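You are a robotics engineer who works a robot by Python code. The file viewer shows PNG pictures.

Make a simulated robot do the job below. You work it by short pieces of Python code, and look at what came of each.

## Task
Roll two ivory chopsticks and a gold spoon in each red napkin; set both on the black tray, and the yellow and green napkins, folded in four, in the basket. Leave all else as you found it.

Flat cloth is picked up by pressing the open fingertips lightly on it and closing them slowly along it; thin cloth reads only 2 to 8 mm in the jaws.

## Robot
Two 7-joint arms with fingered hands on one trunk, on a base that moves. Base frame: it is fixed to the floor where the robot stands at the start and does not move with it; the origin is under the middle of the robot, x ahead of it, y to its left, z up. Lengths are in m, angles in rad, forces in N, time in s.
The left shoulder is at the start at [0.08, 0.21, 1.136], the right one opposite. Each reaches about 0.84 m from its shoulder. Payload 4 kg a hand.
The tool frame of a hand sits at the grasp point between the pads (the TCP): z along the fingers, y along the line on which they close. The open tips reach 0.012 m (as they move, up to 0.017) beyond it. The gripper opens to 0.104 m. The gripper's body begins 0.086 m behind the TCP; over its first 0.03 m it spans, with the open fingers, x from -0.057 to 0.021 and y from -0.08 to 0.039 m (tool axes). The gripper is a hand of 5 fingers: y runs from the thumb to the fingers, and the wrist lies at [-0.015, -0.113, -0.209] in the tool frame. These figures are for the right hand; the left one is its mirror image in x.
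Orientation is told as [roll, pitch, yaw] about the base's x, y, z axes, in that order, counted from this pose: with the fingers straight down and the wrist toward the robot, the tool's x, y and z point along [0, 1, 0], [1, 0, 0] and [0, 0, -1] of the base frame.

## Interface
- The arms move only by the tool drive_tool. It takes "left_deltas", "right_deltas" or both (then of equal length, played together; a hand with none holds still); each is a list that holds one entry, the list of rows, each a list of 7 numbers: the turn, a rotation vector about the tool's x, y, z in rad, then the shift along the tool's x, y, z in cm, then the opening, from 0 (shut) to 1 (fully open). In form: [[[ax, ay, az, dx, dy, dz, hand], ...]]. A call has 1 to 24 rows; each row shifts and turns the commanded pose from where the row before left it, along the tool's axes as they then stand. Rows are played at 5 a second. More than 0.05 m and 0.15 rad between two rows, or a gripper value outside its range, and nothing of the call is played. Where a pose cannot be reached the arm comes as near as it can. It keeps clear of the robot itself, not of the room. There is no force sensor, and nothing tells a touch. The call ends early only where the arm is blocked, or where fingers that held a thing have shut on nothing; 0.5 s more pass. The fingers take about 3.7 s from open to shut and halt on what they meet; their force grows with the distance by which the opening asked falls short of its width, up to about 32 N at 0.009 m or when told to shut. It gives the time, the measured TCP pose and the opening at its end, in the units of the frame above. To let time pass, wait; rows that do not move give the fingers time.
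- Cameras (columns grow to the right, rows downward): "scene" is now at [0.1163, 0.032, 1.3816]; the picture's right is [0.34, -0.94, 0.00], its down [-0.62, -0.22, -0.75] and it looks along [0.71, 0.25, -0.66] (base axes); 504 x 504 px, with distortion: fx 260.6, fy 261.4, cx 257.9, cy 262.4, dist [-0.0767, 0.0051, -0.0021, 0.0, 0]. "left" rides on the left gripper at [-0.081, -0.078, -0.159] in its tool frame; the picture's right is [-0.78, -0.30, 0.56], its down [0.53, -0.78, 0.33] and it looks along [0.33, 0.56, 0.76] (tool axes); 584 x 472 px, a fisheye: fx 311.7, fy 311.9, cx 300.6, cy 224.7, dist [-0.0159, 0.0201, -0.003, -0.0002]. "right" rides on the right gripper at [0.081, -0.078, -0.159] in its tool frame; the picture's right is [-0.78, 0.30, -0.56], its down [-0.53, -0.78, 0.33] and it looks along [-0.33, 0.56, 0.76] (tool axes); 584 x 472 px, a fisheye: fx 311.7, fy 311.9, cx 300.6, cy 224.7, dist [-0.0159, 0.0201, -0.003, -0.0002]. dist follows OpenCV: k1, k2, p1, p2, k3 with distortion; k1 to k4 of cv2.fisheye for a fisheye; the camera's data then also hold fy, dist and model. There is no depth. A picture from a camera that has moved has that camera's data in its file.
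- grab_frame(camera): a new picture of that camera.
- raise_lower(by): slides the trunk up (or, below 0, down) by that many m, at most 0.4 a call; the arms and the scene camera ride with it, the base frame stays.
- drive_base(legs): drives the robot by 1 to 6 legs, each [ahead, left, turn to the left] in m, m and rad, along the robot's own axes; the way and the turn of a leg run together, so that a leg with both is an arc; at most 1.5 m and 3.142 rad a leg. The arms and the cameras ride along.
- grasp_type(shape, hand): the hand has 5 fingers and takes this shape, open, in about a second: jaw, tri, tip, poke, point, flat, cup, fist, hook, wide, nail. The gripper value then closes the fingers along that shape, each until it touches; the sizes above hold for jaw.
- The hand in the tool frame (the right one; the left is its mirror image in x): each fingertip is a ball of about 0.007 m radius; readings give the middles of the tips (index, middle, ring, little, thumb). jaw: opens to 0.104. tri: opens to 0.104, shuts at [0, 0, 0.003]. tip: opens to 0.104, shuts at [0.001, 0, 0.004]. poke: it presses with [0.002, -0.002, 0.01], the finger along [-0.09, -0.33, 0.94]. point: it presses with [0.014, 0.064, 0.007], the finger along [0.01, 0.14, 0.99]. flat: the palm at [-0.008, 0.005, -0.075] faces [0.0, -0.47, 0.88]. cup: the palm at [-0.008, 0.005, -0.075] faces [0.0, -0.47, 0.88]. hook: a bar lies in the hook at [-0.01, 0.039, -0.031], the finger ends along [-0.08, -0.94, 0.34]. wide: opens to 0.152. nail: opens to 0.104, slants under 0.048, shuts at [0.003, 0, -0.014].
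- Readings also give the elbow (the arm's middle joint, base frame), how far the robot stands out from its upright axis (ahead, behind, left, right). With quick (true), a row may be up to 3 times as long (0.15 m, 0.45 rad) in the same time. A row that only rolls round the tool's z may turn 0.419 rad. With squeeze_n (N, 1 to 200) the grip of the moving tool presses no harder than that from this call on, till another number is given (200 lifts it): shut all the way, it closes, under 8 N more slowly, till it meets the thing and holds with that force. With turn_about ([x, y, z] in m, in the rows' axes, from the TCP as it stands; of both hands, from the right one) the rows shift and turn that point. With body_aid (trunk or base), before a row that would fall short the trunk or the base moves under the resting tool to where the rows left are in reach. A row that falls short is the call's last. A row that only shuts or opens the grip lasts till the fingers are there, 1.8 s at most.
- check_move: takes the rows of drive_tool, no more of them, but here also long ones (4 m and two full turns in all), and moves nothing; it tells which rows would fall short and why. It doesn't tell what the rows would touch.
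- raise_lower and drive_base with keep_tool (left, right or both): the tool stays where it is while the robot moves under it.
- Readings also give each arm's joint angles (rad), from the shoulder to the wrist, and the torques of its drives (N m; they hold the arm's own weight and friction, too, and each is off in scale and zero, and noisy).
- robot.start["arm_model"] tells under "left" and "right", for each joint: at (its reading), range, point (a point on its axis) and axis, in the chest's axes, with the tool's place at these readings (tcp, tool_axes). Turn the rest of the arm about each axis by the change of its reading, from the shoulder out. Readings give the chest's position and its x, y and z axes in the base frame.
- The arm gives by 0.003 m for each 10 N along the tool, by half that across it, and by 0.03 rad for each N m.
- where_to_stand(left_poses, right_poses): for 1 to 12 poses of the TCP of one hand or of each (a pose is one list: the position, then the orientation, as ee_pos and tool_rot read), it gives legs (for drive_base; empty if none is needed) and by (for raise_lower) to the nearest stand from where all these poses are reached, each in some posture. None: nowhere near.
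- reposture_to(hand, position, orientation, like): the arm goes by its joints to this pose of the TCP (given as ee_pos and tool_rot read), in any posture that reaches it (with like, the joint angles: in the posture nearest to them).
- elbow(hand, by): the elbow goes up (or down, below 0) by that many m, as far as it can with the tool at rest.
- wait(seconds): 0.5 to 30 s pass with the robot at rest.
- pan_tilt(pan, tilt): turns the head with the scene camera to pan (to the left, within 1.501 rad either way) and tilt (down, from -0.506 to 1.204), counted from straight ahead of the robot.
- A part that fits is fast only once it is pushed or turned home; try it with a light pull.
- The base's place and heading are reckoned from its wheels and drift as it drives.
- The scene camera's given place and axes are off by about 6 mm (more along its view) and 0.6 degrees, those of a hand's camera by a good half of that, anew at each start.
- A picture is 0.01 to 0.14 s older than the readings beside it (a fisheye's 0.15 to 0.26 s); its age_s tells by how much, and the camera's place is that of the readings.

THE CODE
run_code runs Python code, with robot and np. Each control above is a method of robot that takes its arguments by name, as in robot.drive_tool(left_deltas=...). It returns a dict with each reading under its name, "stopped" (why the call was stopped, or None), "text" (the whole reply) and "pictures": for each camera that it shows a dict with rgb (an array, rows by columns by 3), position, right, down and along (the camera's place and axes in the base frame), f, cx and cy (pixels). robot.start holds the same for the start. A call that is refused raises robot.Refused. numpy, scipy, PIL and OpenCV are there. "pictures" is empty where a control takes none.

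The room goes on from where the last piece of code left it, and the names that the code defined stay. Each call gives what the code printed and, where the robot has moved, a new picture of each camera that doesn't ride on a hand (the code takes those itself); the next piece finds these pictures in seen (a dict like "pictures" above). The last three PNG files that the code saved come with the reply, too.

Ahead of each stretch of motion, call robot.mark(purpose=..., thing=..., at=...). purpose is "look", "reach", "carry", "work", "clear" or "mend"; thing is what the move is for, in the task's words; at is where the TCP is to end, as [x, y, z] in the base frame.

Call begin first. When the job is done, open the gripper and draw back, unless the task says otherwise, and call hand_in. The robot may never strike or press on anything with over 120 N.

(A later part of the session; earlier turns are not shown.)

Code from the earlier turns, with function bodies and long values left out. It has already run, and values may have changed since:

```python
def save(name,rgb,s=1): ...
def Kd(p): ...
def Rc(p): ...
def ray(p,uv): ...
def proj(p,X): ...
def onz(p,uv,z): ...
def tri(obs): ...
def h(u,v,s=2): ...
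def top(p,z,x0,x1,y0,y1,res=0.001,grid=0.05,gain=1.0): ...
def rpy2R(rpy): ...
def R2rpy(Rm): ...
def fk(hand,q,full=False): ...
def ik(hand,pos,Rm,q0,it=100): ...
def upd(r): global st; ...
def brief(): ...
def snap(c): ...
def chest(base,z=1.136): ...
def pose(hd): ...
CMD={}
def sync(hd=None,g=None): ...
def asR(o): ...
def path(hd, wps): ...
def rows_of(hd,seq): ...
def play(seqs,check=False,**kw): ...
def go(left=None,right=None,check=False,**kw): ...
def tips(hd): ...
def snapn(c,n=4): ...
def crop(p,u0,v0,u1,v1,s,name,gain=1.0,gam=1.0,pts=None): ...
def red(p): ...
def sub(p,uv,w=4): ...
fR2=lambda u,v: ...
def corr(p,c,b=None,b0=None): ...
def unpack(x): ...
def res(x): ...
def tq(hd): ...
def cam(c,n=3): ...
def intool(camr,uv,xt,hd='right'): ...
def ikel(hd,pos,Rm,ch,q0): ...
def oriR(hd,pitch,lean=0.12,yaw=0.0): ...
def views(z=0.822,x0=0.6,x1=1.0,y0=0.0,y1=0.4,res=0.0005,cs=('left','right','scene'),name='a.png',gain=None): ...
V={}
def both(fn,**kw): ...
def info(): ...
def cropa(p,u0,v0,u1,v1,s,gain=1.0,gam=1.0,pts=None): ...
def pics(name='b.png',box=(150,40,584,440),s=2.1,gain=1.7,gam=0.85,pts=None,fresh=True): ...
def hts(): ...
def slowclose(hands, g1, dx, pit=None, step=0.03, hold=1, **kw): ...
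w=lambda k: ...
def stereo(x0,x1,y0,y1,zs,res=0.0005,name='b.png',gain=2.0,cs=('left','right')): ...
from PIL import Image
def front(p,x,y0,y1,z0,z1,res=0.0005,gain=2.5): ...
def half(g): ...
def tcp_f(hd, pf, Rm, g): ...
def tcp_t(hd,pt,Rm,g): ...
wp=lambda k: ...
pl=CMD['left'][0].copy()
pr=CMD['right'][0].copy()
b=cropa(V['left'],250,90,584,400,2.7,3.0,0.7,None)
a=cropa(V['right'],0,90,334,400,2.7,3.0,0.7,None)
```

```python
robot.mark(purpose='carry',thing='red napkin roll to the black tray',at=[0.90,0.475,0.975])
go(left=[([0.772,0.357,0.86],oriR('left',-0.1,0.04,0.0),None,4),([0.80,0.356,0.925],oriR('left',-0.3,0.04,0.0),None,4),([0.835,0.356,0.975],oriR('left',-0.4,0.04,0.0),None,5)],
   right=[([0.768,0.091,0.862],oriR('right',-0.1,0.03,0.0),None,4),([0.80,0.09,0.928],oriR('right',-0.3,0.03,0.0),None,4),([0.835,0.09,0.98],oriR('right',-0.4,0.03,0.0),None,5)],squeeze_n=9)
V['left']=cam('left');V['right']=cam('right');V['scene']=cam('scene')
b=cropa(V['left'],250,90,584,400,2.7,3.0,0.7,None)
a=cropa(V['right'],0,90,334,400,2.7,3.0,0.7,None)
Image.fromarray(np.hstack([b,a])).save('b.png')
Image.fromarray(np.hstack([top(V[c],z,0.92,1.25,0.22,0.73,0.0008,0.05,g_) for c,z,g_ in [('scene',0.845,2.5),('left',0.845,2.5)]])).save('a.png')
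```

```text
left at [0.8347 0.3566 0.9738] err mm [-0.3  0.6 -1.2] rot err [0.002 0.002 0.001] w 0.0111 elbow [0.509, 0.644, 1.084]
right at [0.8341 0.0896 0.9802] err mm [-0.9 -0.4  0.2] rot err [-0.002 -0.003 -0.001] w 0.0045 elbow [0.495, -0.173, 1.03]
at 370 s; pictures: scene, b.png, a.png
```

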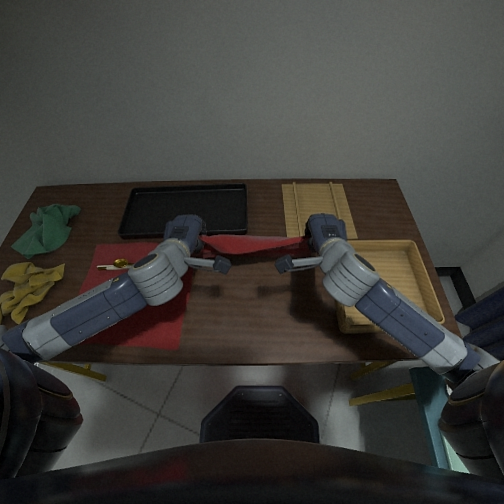

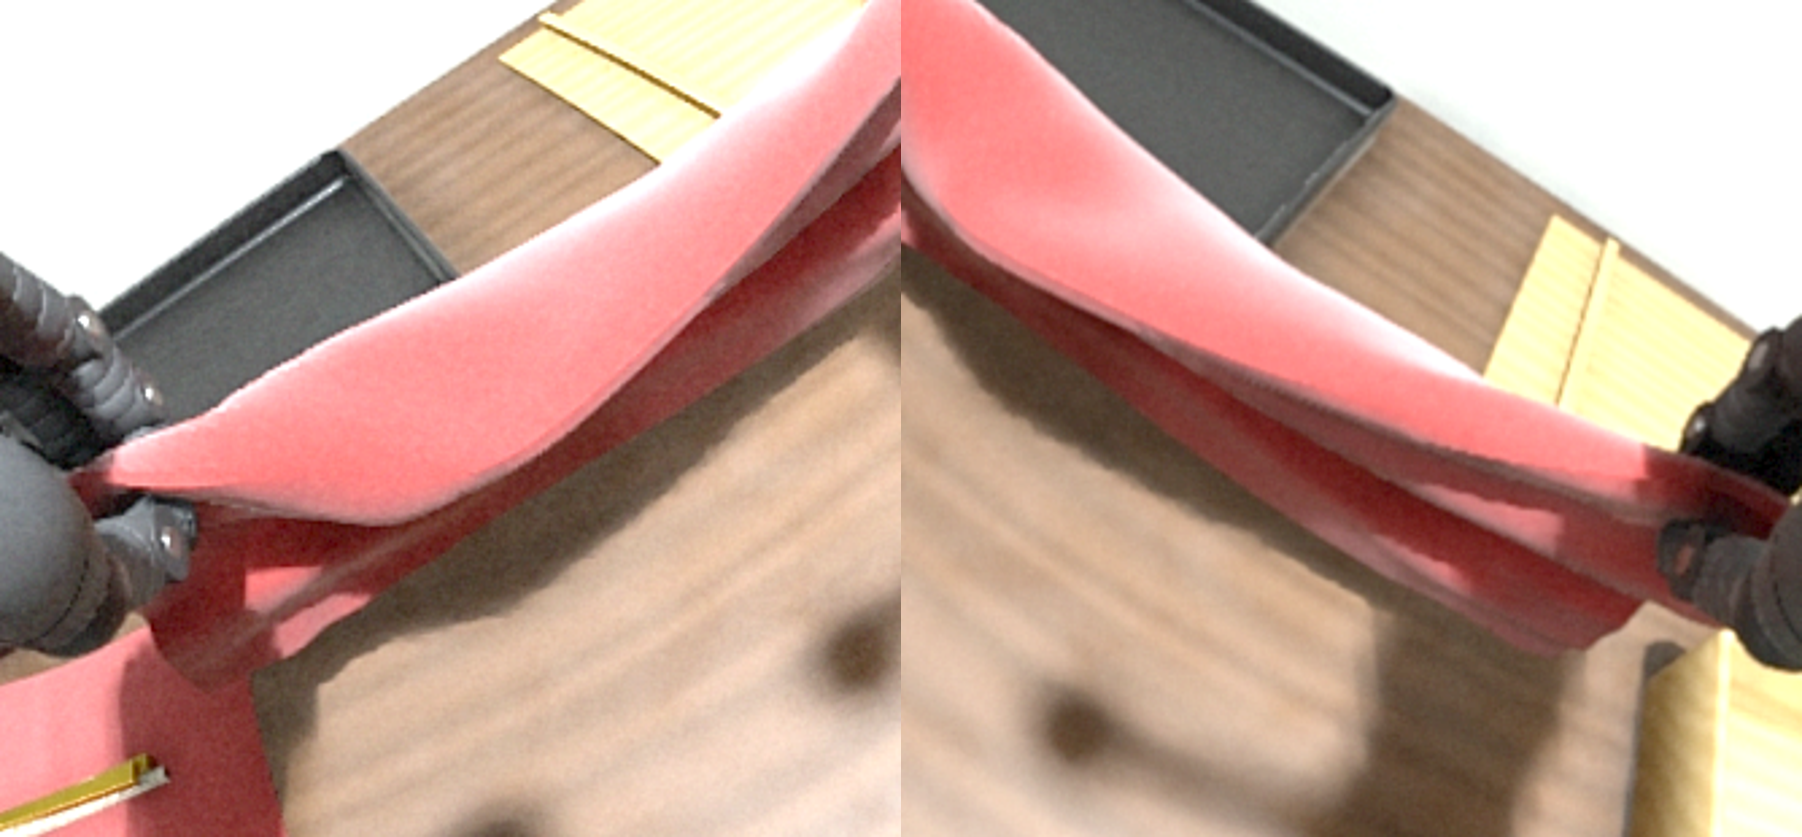

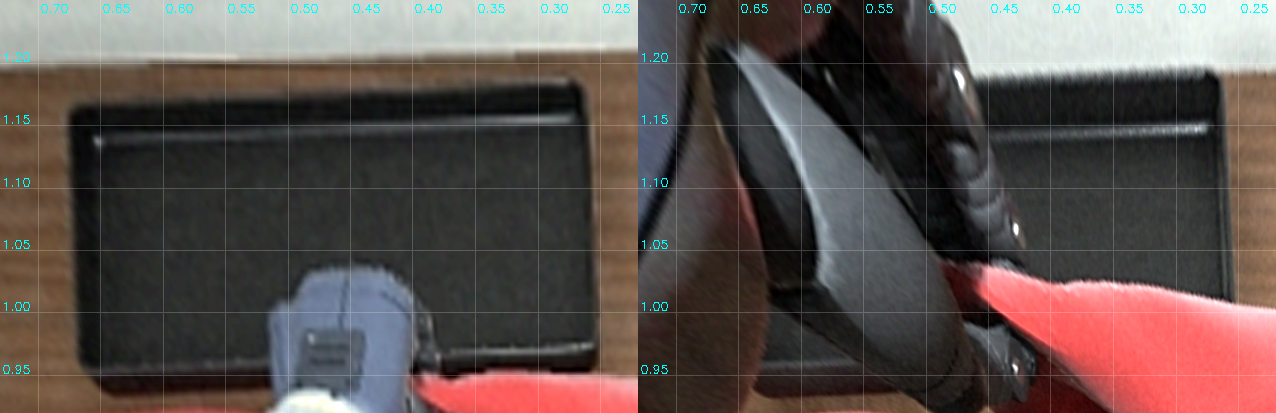

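```python
r=upd(robot.drive_base(legs=[[0.064,0.243,0.0]])); sync(); brief()
V['left']=cam('left');V['right']=cam('right');V['scene']=cam('scene')
Image.fromarray(np.hstack([top(V[c],z,0.90,1.25,0.22,0.73,0.0008,0.05,g_) for c,z,g_ in [('scene',0.847,2.5),('left',0.847,2.5),('right',0.847,2.5)]])).save('a.png')
pl,pr=pose('left')[0],pose('right')[0]
Image.fromarray(np.vstack([np.hstack([front(V[c],x,0.27,0.67,0.86,1.0,gain=3.0) for c in ['left','right']]) for x in [pl[0]-0.015,pl[0],pl[0]+0.015]])).save('b.png')
```

```text
left [0.8992, 0.5993, 0.9738] [-0.038, -0.4, 0.0] w 0.0111 q [1.124, 0.897, -1.902, 2.086, -0.103, -1.141, 1.229] elb [0.574, 0.886, 1.084]
right [0.8988, 0.3326, 0.98] [0.026, -0.403, -0.002] w 0.0045 q [1.08, 0.653, -1.782, 2.08, -0.183, -1.211, 1.012] elb [0.559, 0.07, 1.03]
base [0.4064, 0.4505, -0.003] chest [0.4117, 0.4539, 1.2658] t 372.4
at 373 s; pictures: scene, a.png, b.png
```

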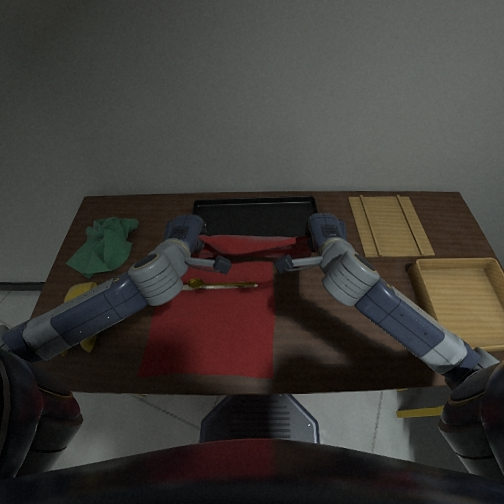

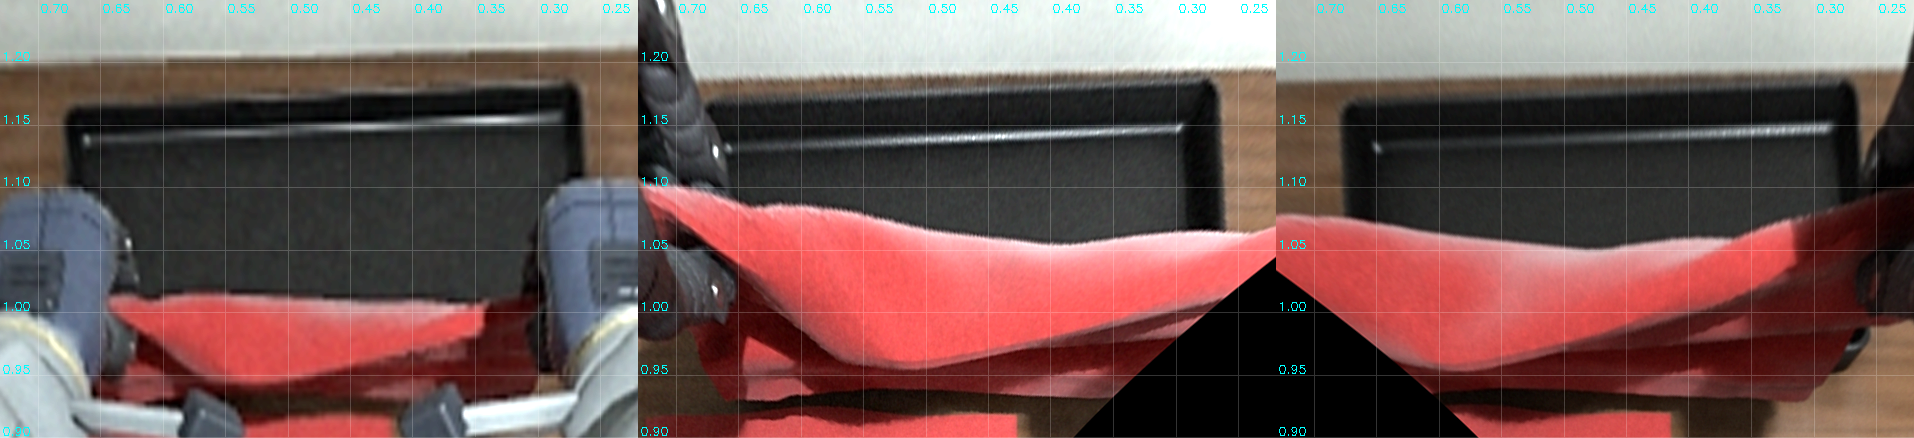

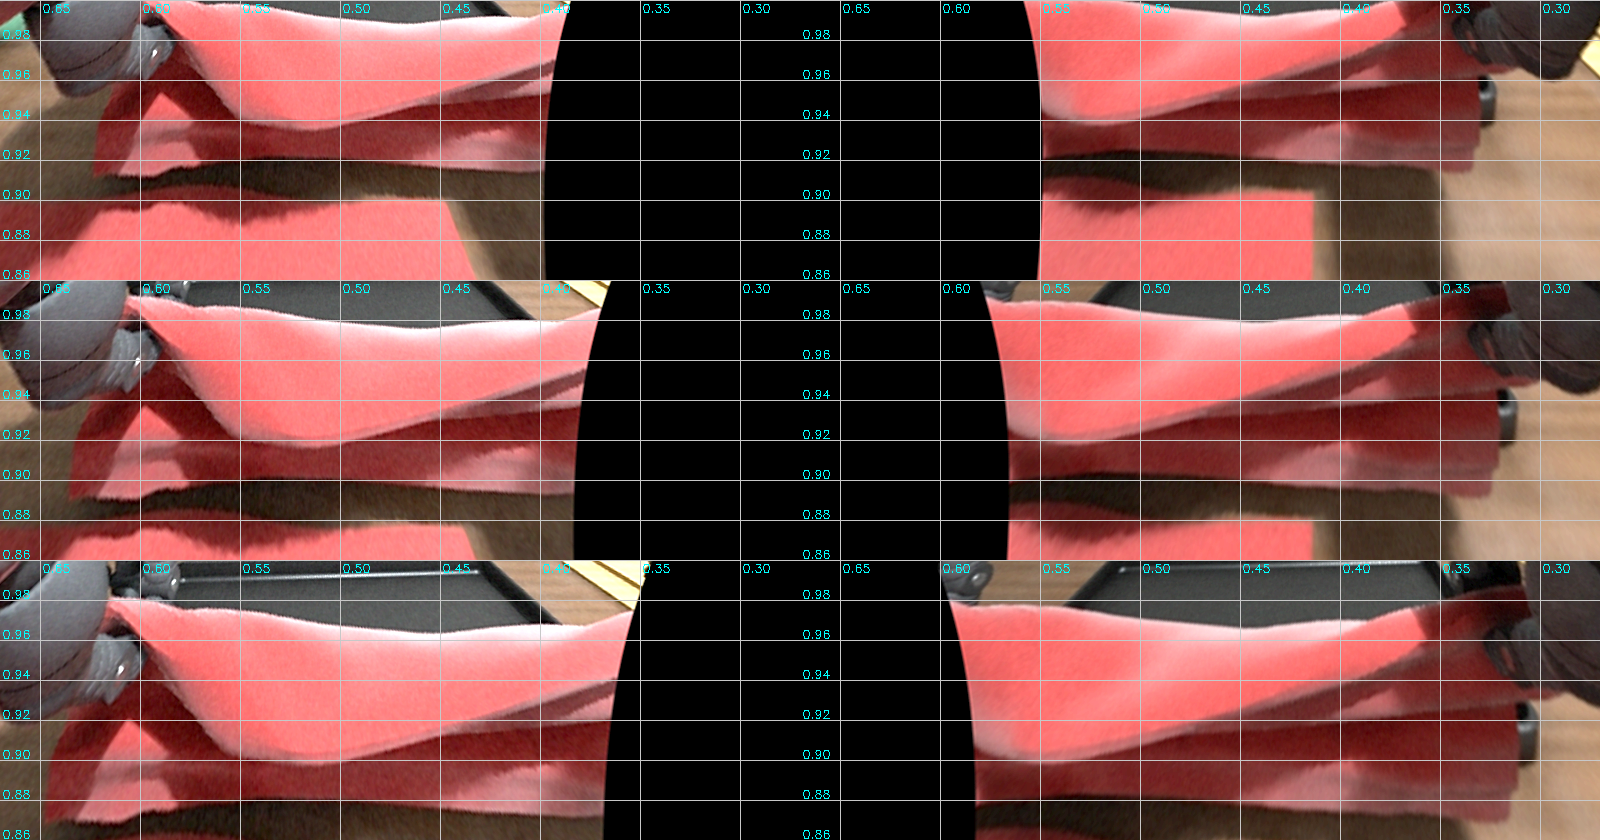

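```python
for k in CMD: CMD[k][2]=0.0
YY={'left':0.604,'right':0.338}; dx={'left':-0.006,'right':0.006}; dz={'left':-0.002,'right':0.003}
ln={'left':0.04,'right':0.03}
robot.mark(purpose='carry',thing='red napkin roll to the black tray',at=[1.135,0.471,0.866])
wp=lambda k:[([1.0+dx[k],YY[k],0.958+dz[k]],oriR(k,-0.42,ln[k],0.04),None,6),([1.05+dx[k],YY[k],0.918+dz[k]],None,None,4),([1.075+dx[k],YY[k],0.898+dz[k]],None,None,3),([1.11+dx[k],YY[k],0.881+dz[k]],None,None,3),([1.135+dx[k],YY[k],0.866+dz[k]],oriR(k,-0.42,ln[k],0.04),None,4)]
r=both(wp,check=True)
if 'every row' in r['text']:
    both(wp,squeeze_n=9)
    pics('b.png',box=(100,0,584,430),s=1.9,gain=2.0)
    V['scene']=cam('scene')
    Image.fromarray(np.vstack([top(V[c],0.824,1.02,1.20,0.26,0.68,0.0003,0.02,g_) for c,g_ in [('left',2.0),('right',2.0)]])).save('a.png')
```

```text
every row is in reach
left fingertips at the last pose, as now bent (base frame): [[1.141, 0.598, 0.867], [1.141, 0.614, 0.866], [1.136, 0.63, 0.867], [1.133, 0.646, 0.878], [1.124, 0.601, 0.862]]
right fingertips at the last pose, as now bent (base frame): [[1.149, 0.345, 0.87], [1.15, 0.328, 0.87], [1.145, 0.311, 0.87], [1.144, 0.296, 0.882], [1.136, 0.338, 0.865]]
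left at [1.1291 0.6025 0.8637] err mm [ 0.1 -1.5 -0.3] rot err [ 0.003  0.003 -0.004] w 0.0111 elbow [0.7, 0.786, 1.091]
right at [1.1412 0.3377 0.8689] err mm [ 0.2 -0.3 -0.1] rot err [ 0.003  0.001 -0.004] w 0.0045 elbow [0.705, 0.148, 1.079]
at 378 s; pictures: scene, b.png, a.png
```

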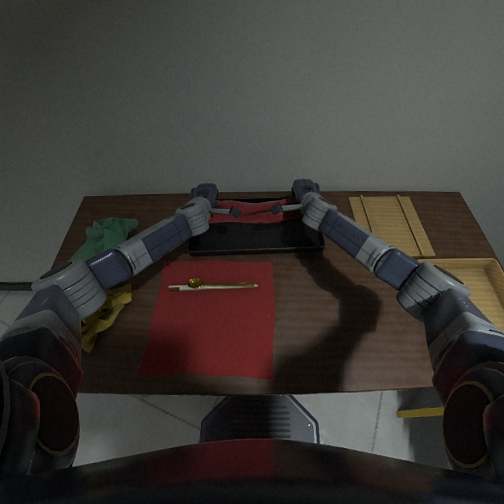

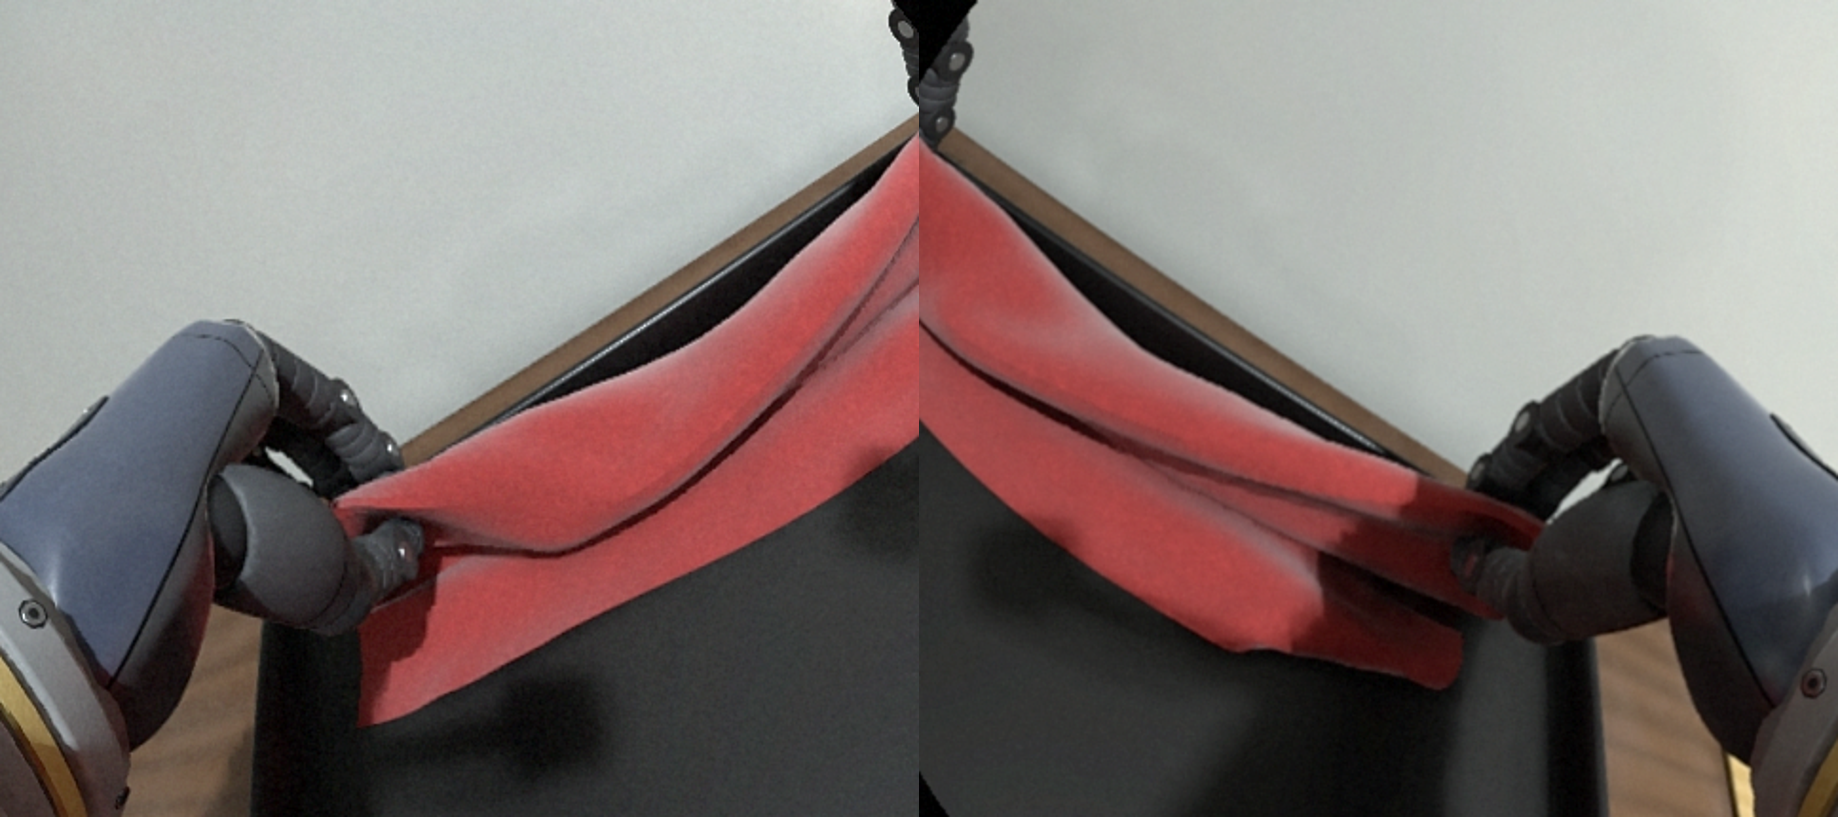

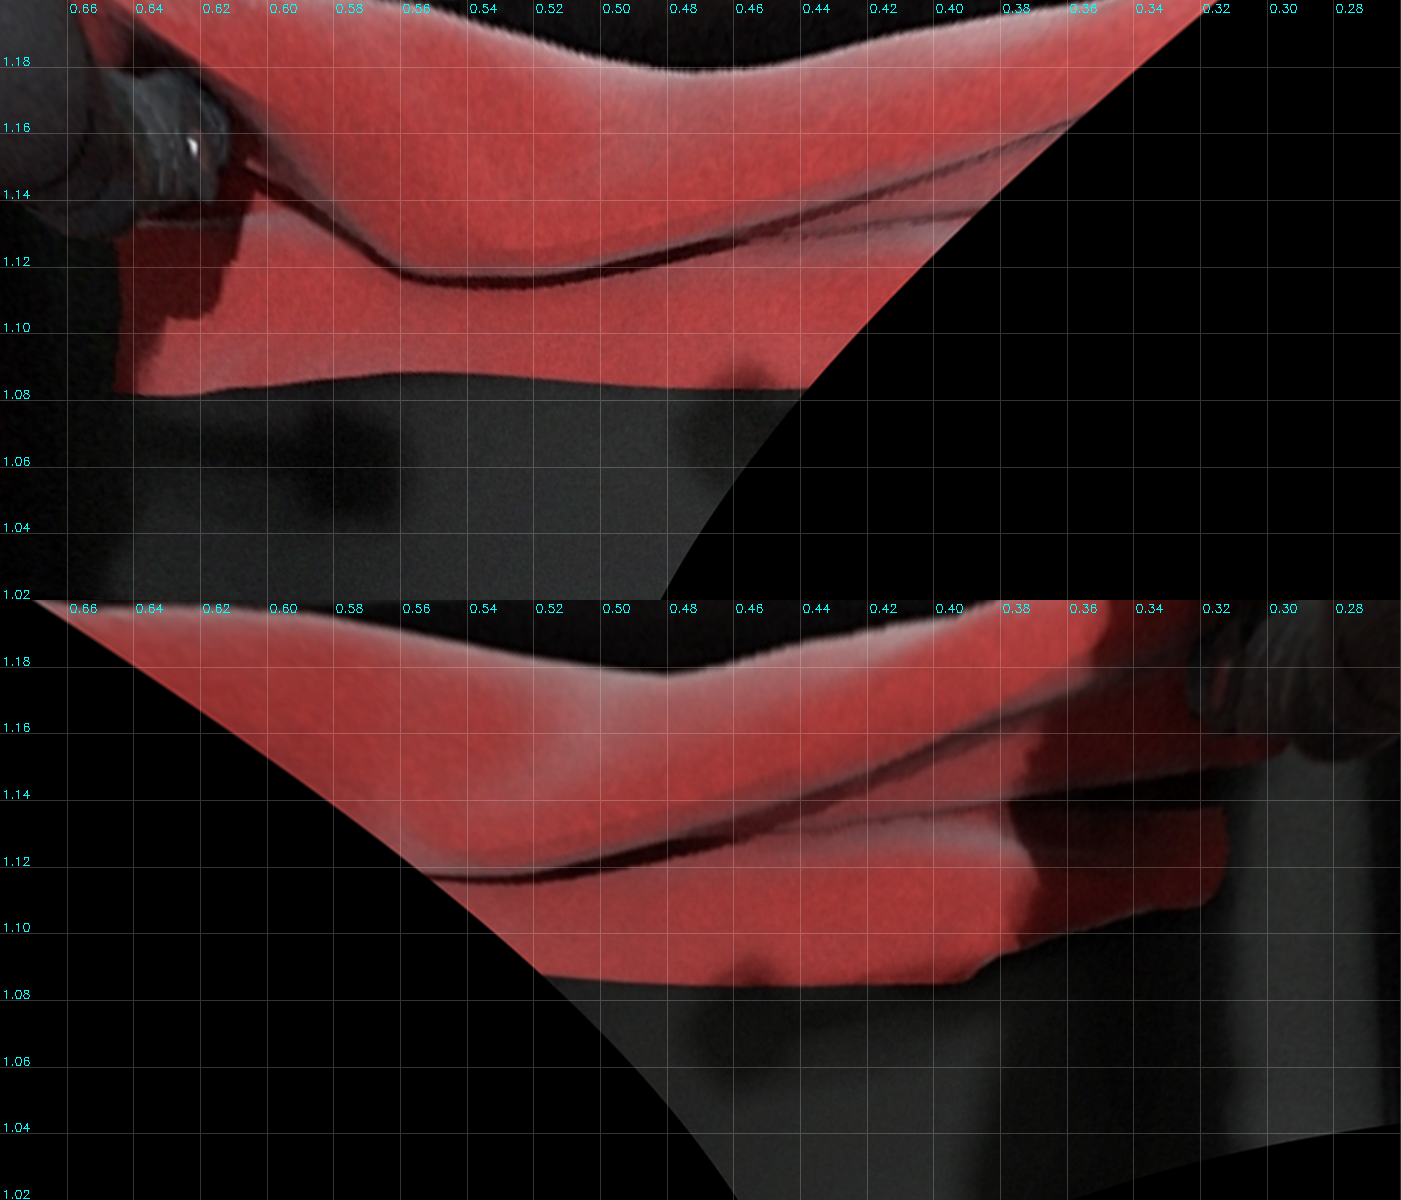

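```python
robot.mark(purpose='work',thing='red napkin roll: last turn on the tray',at=[1.095,0.471,0.848])
wp=lambda k:[([1.138+dx[k],YY[k],0.858+dz[k]],None,None,2),([1.118+dx[k],YY[k],0.859+dz[k]],oriR(k,-0.5,ln[k],0.04),None,3),([1.094+dx[k],YY[k],0.849+dz[k]*0.5],oriR(k,-0.58,ln[k],0.04),None,4)]
both(wp,squeeze_n=9)
pics('b.png',box=(100,0,584,430),s=1.9,gain=2.0)
V['scene']=cam('scene'); crop(V['scene'],170,170,340,270,7,'c.png',gain=2.4)
```

```text
left at [1.0881 0.6025 0.8478] err mm [ 0.1 -1.5 -0.2] rot err [-0.003  0.002 -0.   ] w 0.0111 elbow [0.639, 0.788, 1.038]
right at [1.0996 0.3378 0.8507] err mm [-0.4 -0.2  0.2] rot err [0.001 0.001 0.003] w 0.0045 elbow [0.637, 0.152, 1.02]
at 380 s; pictures: scene, b.png, c.png
```

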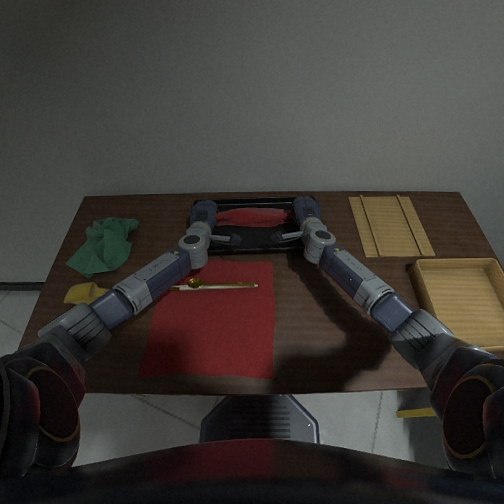

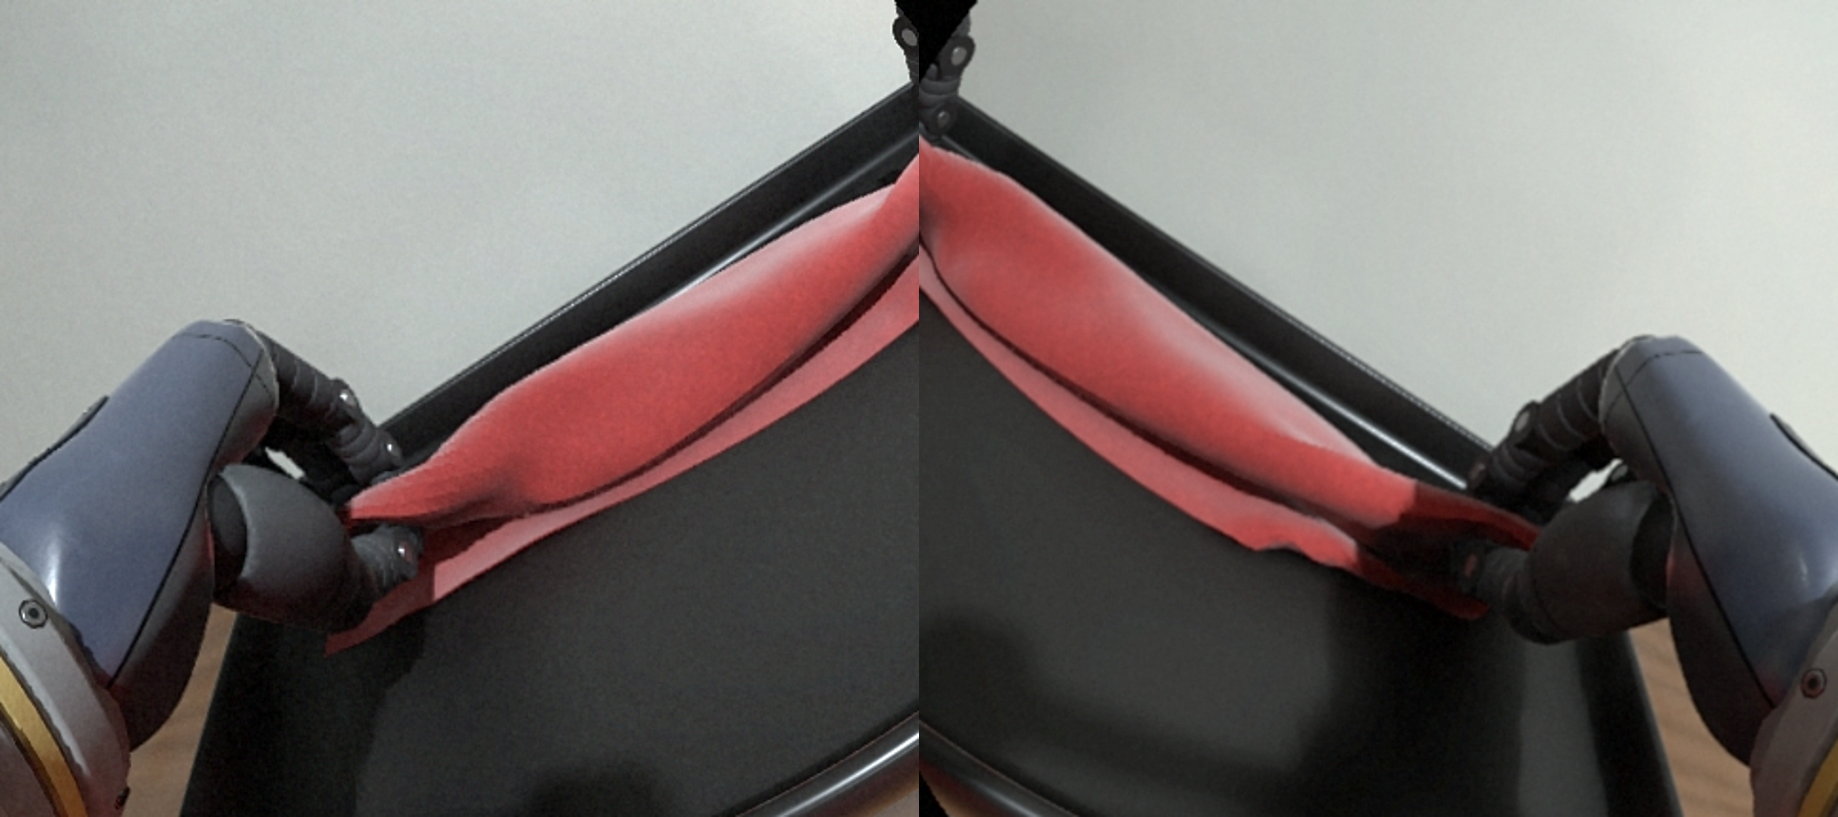

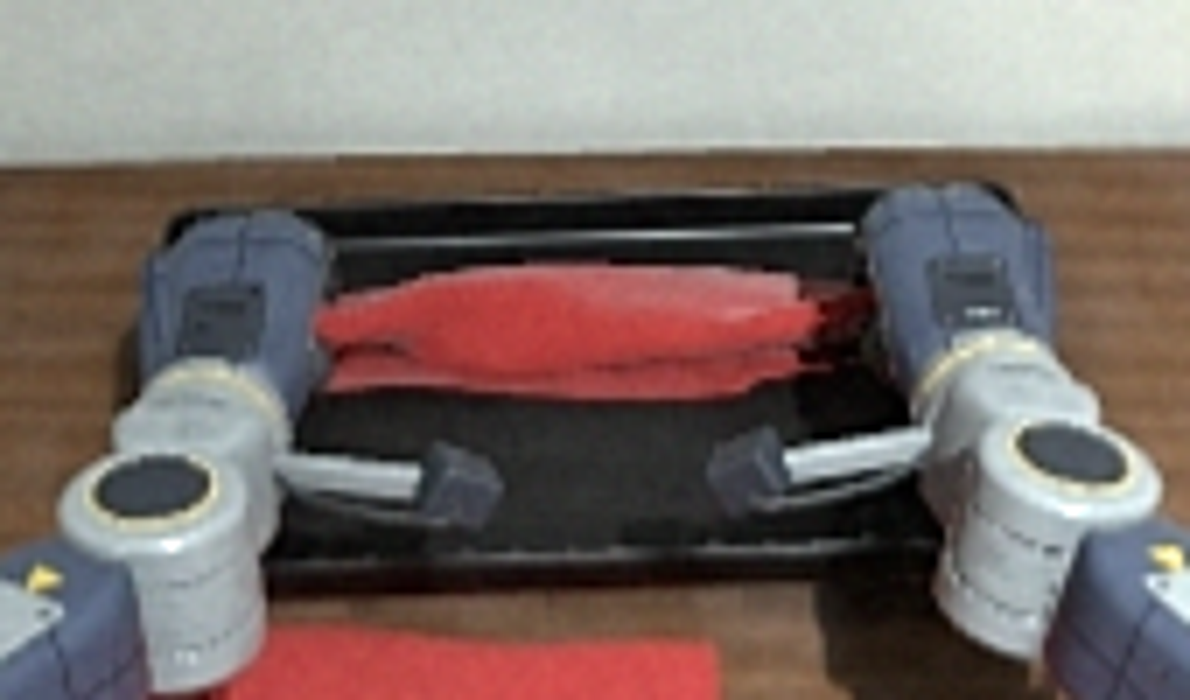

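```python
both(lambda k:[([1.087+dx[k],YY[k],0.846],None,None,2)],squeeze_n=9)
robot.mark(purpose='clear',thing='red napkin roll: let go',at=[1.04,0.471,0.92])
both(lambda k:[([1.087+dx[k],YY[k],0.849],oriR(k,-0.5,ln[k],0.04),0.32,4)],squeeze_n=7)
sy={'left':1,'right':-1}
both(lambda k:[([1.078+dx[k],YY[k]+0.004*sy[k],0.885],oriR(k,-0.42,ln[k],0.04),0.4,4),([1.04+dx[k],YY[k]+0.02*sy[k],0.925],oriR(k,-0.25,0.05,0.02),0.45,4)],squeeze_n=7)
pics('b.png',box=(100,0,584,430),s=1.9,gain=2.0)
V['scene']=cam('scene')
Image.fromarray(np.vstack([top(V[c],0.835,1.02,1.20,0.26,0.68,0.0003,0.02,g_) for c,g_ in [('left',2.0),('right',2.0)]])).save('a.png')
```

```text
left at [1.0807 0.603  0.8458] err mm [-0.3 -1.  -0.2] rot err [-0.003  0.002 -0.   ] w 0.0111 elbow [0.6321, 0.789, 1.034]
right at [1.0929 0.3382 0.8463] err mm [-0.1  0.2  0.3] rot err [0.001 0.001 0.003] w 0.0045 elbow [0.63, 0.153, 1.016]
left at [1.0808 0.6028 0.8493] err mm [-0.2 -1.2  0.3] rot err [ 0.    -0.004  0.002] w 0.0309 elbow [0.645, 0.796, 1.047]
right at [1.0923 0.3376 0.85  ] err mm [-0.7 -0.4  1. ] rot err [0.006 0.001 0.001] w 0.0339 elbow [0.645, 0.142, 1.03]
left at [1.0337 0.6228 0.925 ] err mm [-0.3 -1.2  0. ] rot err [0.003 0.002 0.002] w 0.0459 elbow [0.66, 0.86, 1.117]
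right at [1.0459 0.318  0.9255] err mm [-0.1  0.   0.5] rot err [0.002 0.    0.004] w 0.0465 elbow [0.663, 0.083, 1.079]
at 384 s; pictures: scene, b.png, a.png
```

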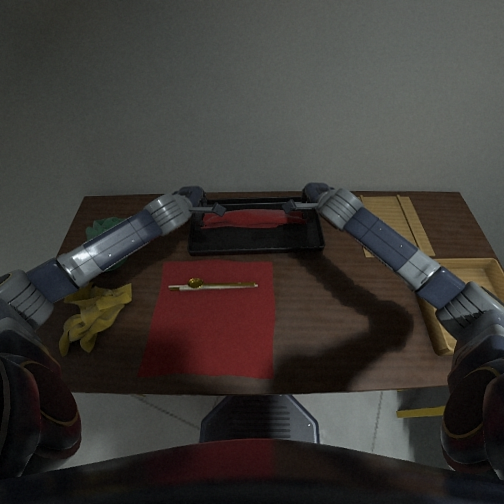

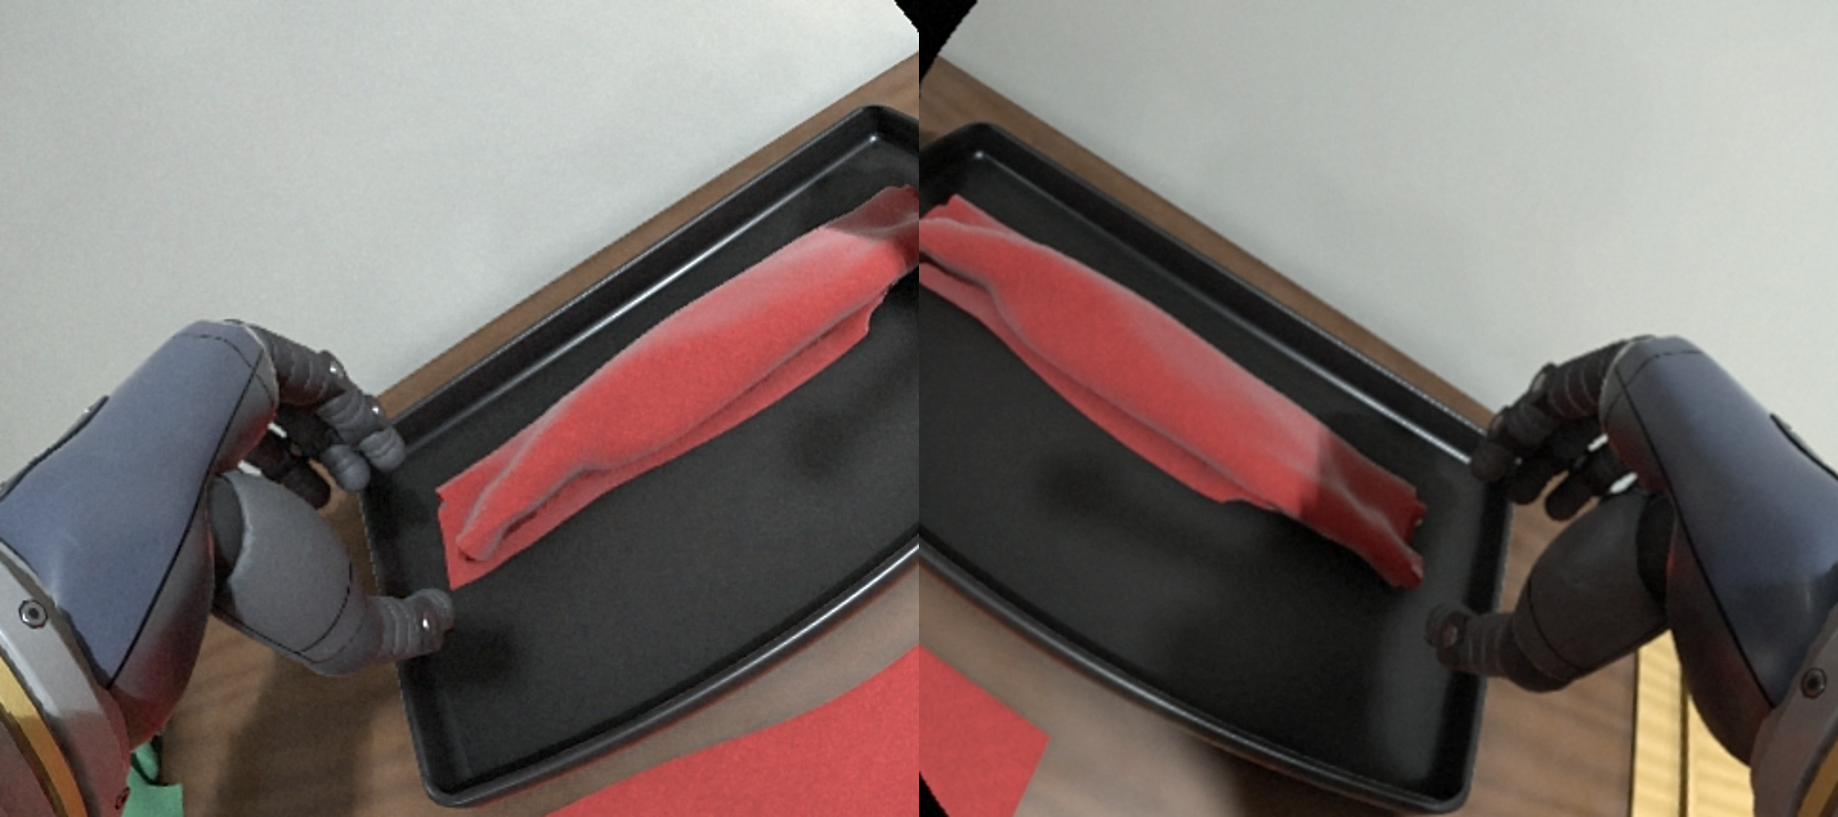

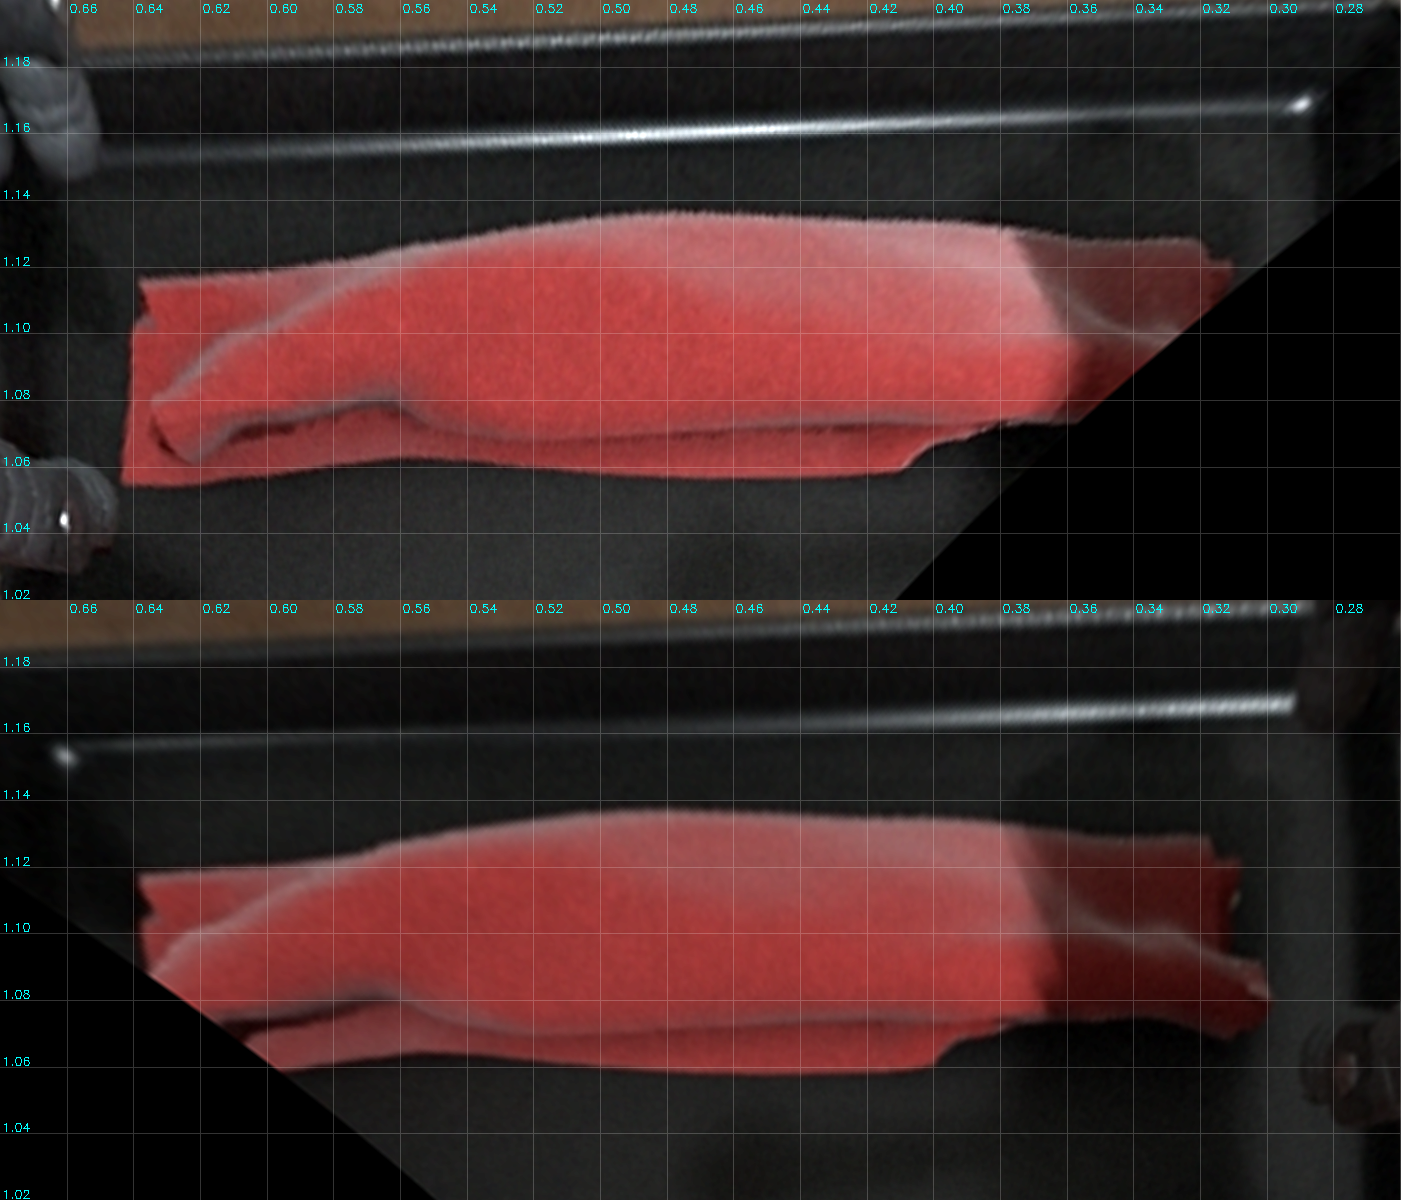

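```python
robot.mark(purpose='reach',thing='second red napkin: far corners',at=[0.90,0.585,0.88])
r=upd(robot.drive_base(legs=[[-0.09,0.13,0.0]])); sync(); brief()
V['left']=cam('left');V['right']=cam('right');V['scene']=cam('scene')
Image.fromarray(np.hstack([top(V[c],0.822,0.56,1.0,0.36,0.82,0.00075,0.05,g_) for c,g_ in [('left',1.8),('right',1.8),('scene',2.2)]])).save('a.png')
```

```text
left [0.9441, 0.7533, 0.9251] [-0.047, -0.25, 0.017] w 0.0459 q [0.778, 1.047, -1.623, 1.485, 0.316, -0.873, 1.082] elb [0.572, 0.991, 1.117]
right [0.9547, 0.4482, 0.9252] [0.052, -0.25, 0.019] w 0.0465 q [0.66, 0.908, -1.415, 1.421, 0.274, -0.904, 0.899] elb [0.571, 0.215, 1.079]
base [0.3185, 0.5864, 0.0] chest [0.3221, 0.5859, 1.2659] t 385.9
at 386 s; pictures: scene, a.png
```

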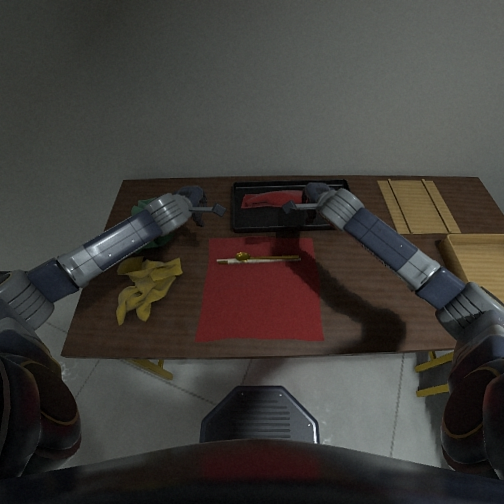

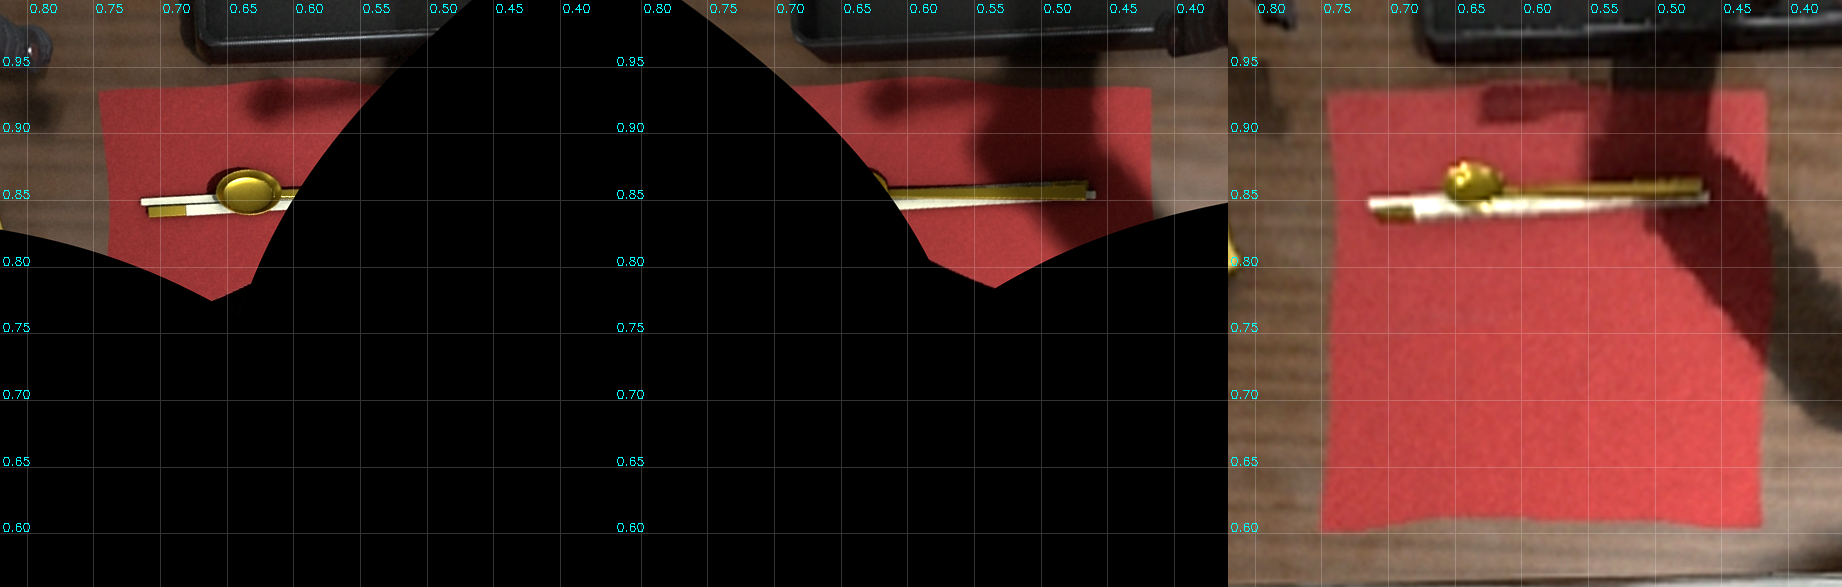

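```python
YY={'left':0.707,'right':0.447}; XX={'left':0.897,'right':0.899}
RR={k:oriR(k,-0.01,0.05,0.0) for k in YY}
robot.mark(purpose='reach',thing='second red napkin: far corners',at=[0.898,0.577,0.8285])
both(lambda k:[([XX[k]+0.003,YY[k],0.885],RR[k],0.45,5),([XX[k],YY[k],0.845],None,None,3),([XX[k],YY[k],0.8285],None,None,4)],squeeze_n=7)
hts()
pics('b.png',box=(100,0,584,430),s=1.9)
```

```text
left at [0.8975 0.706  0.8326] err mm [ 0.5 -1.   4.1] rot err [ 0.005 -0.002  0.   ] w 0.0465 elbow [0.587, 0.954, 1.093]
right at [0.8994 0.4462 0.8322] err mm [ 0.4 -0.8  3.7] rot err [ 0.001 -0.004  0.002] w 0.0468 elbow [0.554, 0.225, 1.057]
left pitch -0.012 tip z [0.8298 0.8286 0.8317 0.8286] x [0.9272 0.9273 0.9283 0.8668]
right pitch -0.014 tip z [0.8285 0.8295 0.8307 0.8287] x [0.9292 0.9292 0.93   0.8682]
tilt [0.0012, 0.0, 1.0]
at 389 s; pictures: scene, b.png
```

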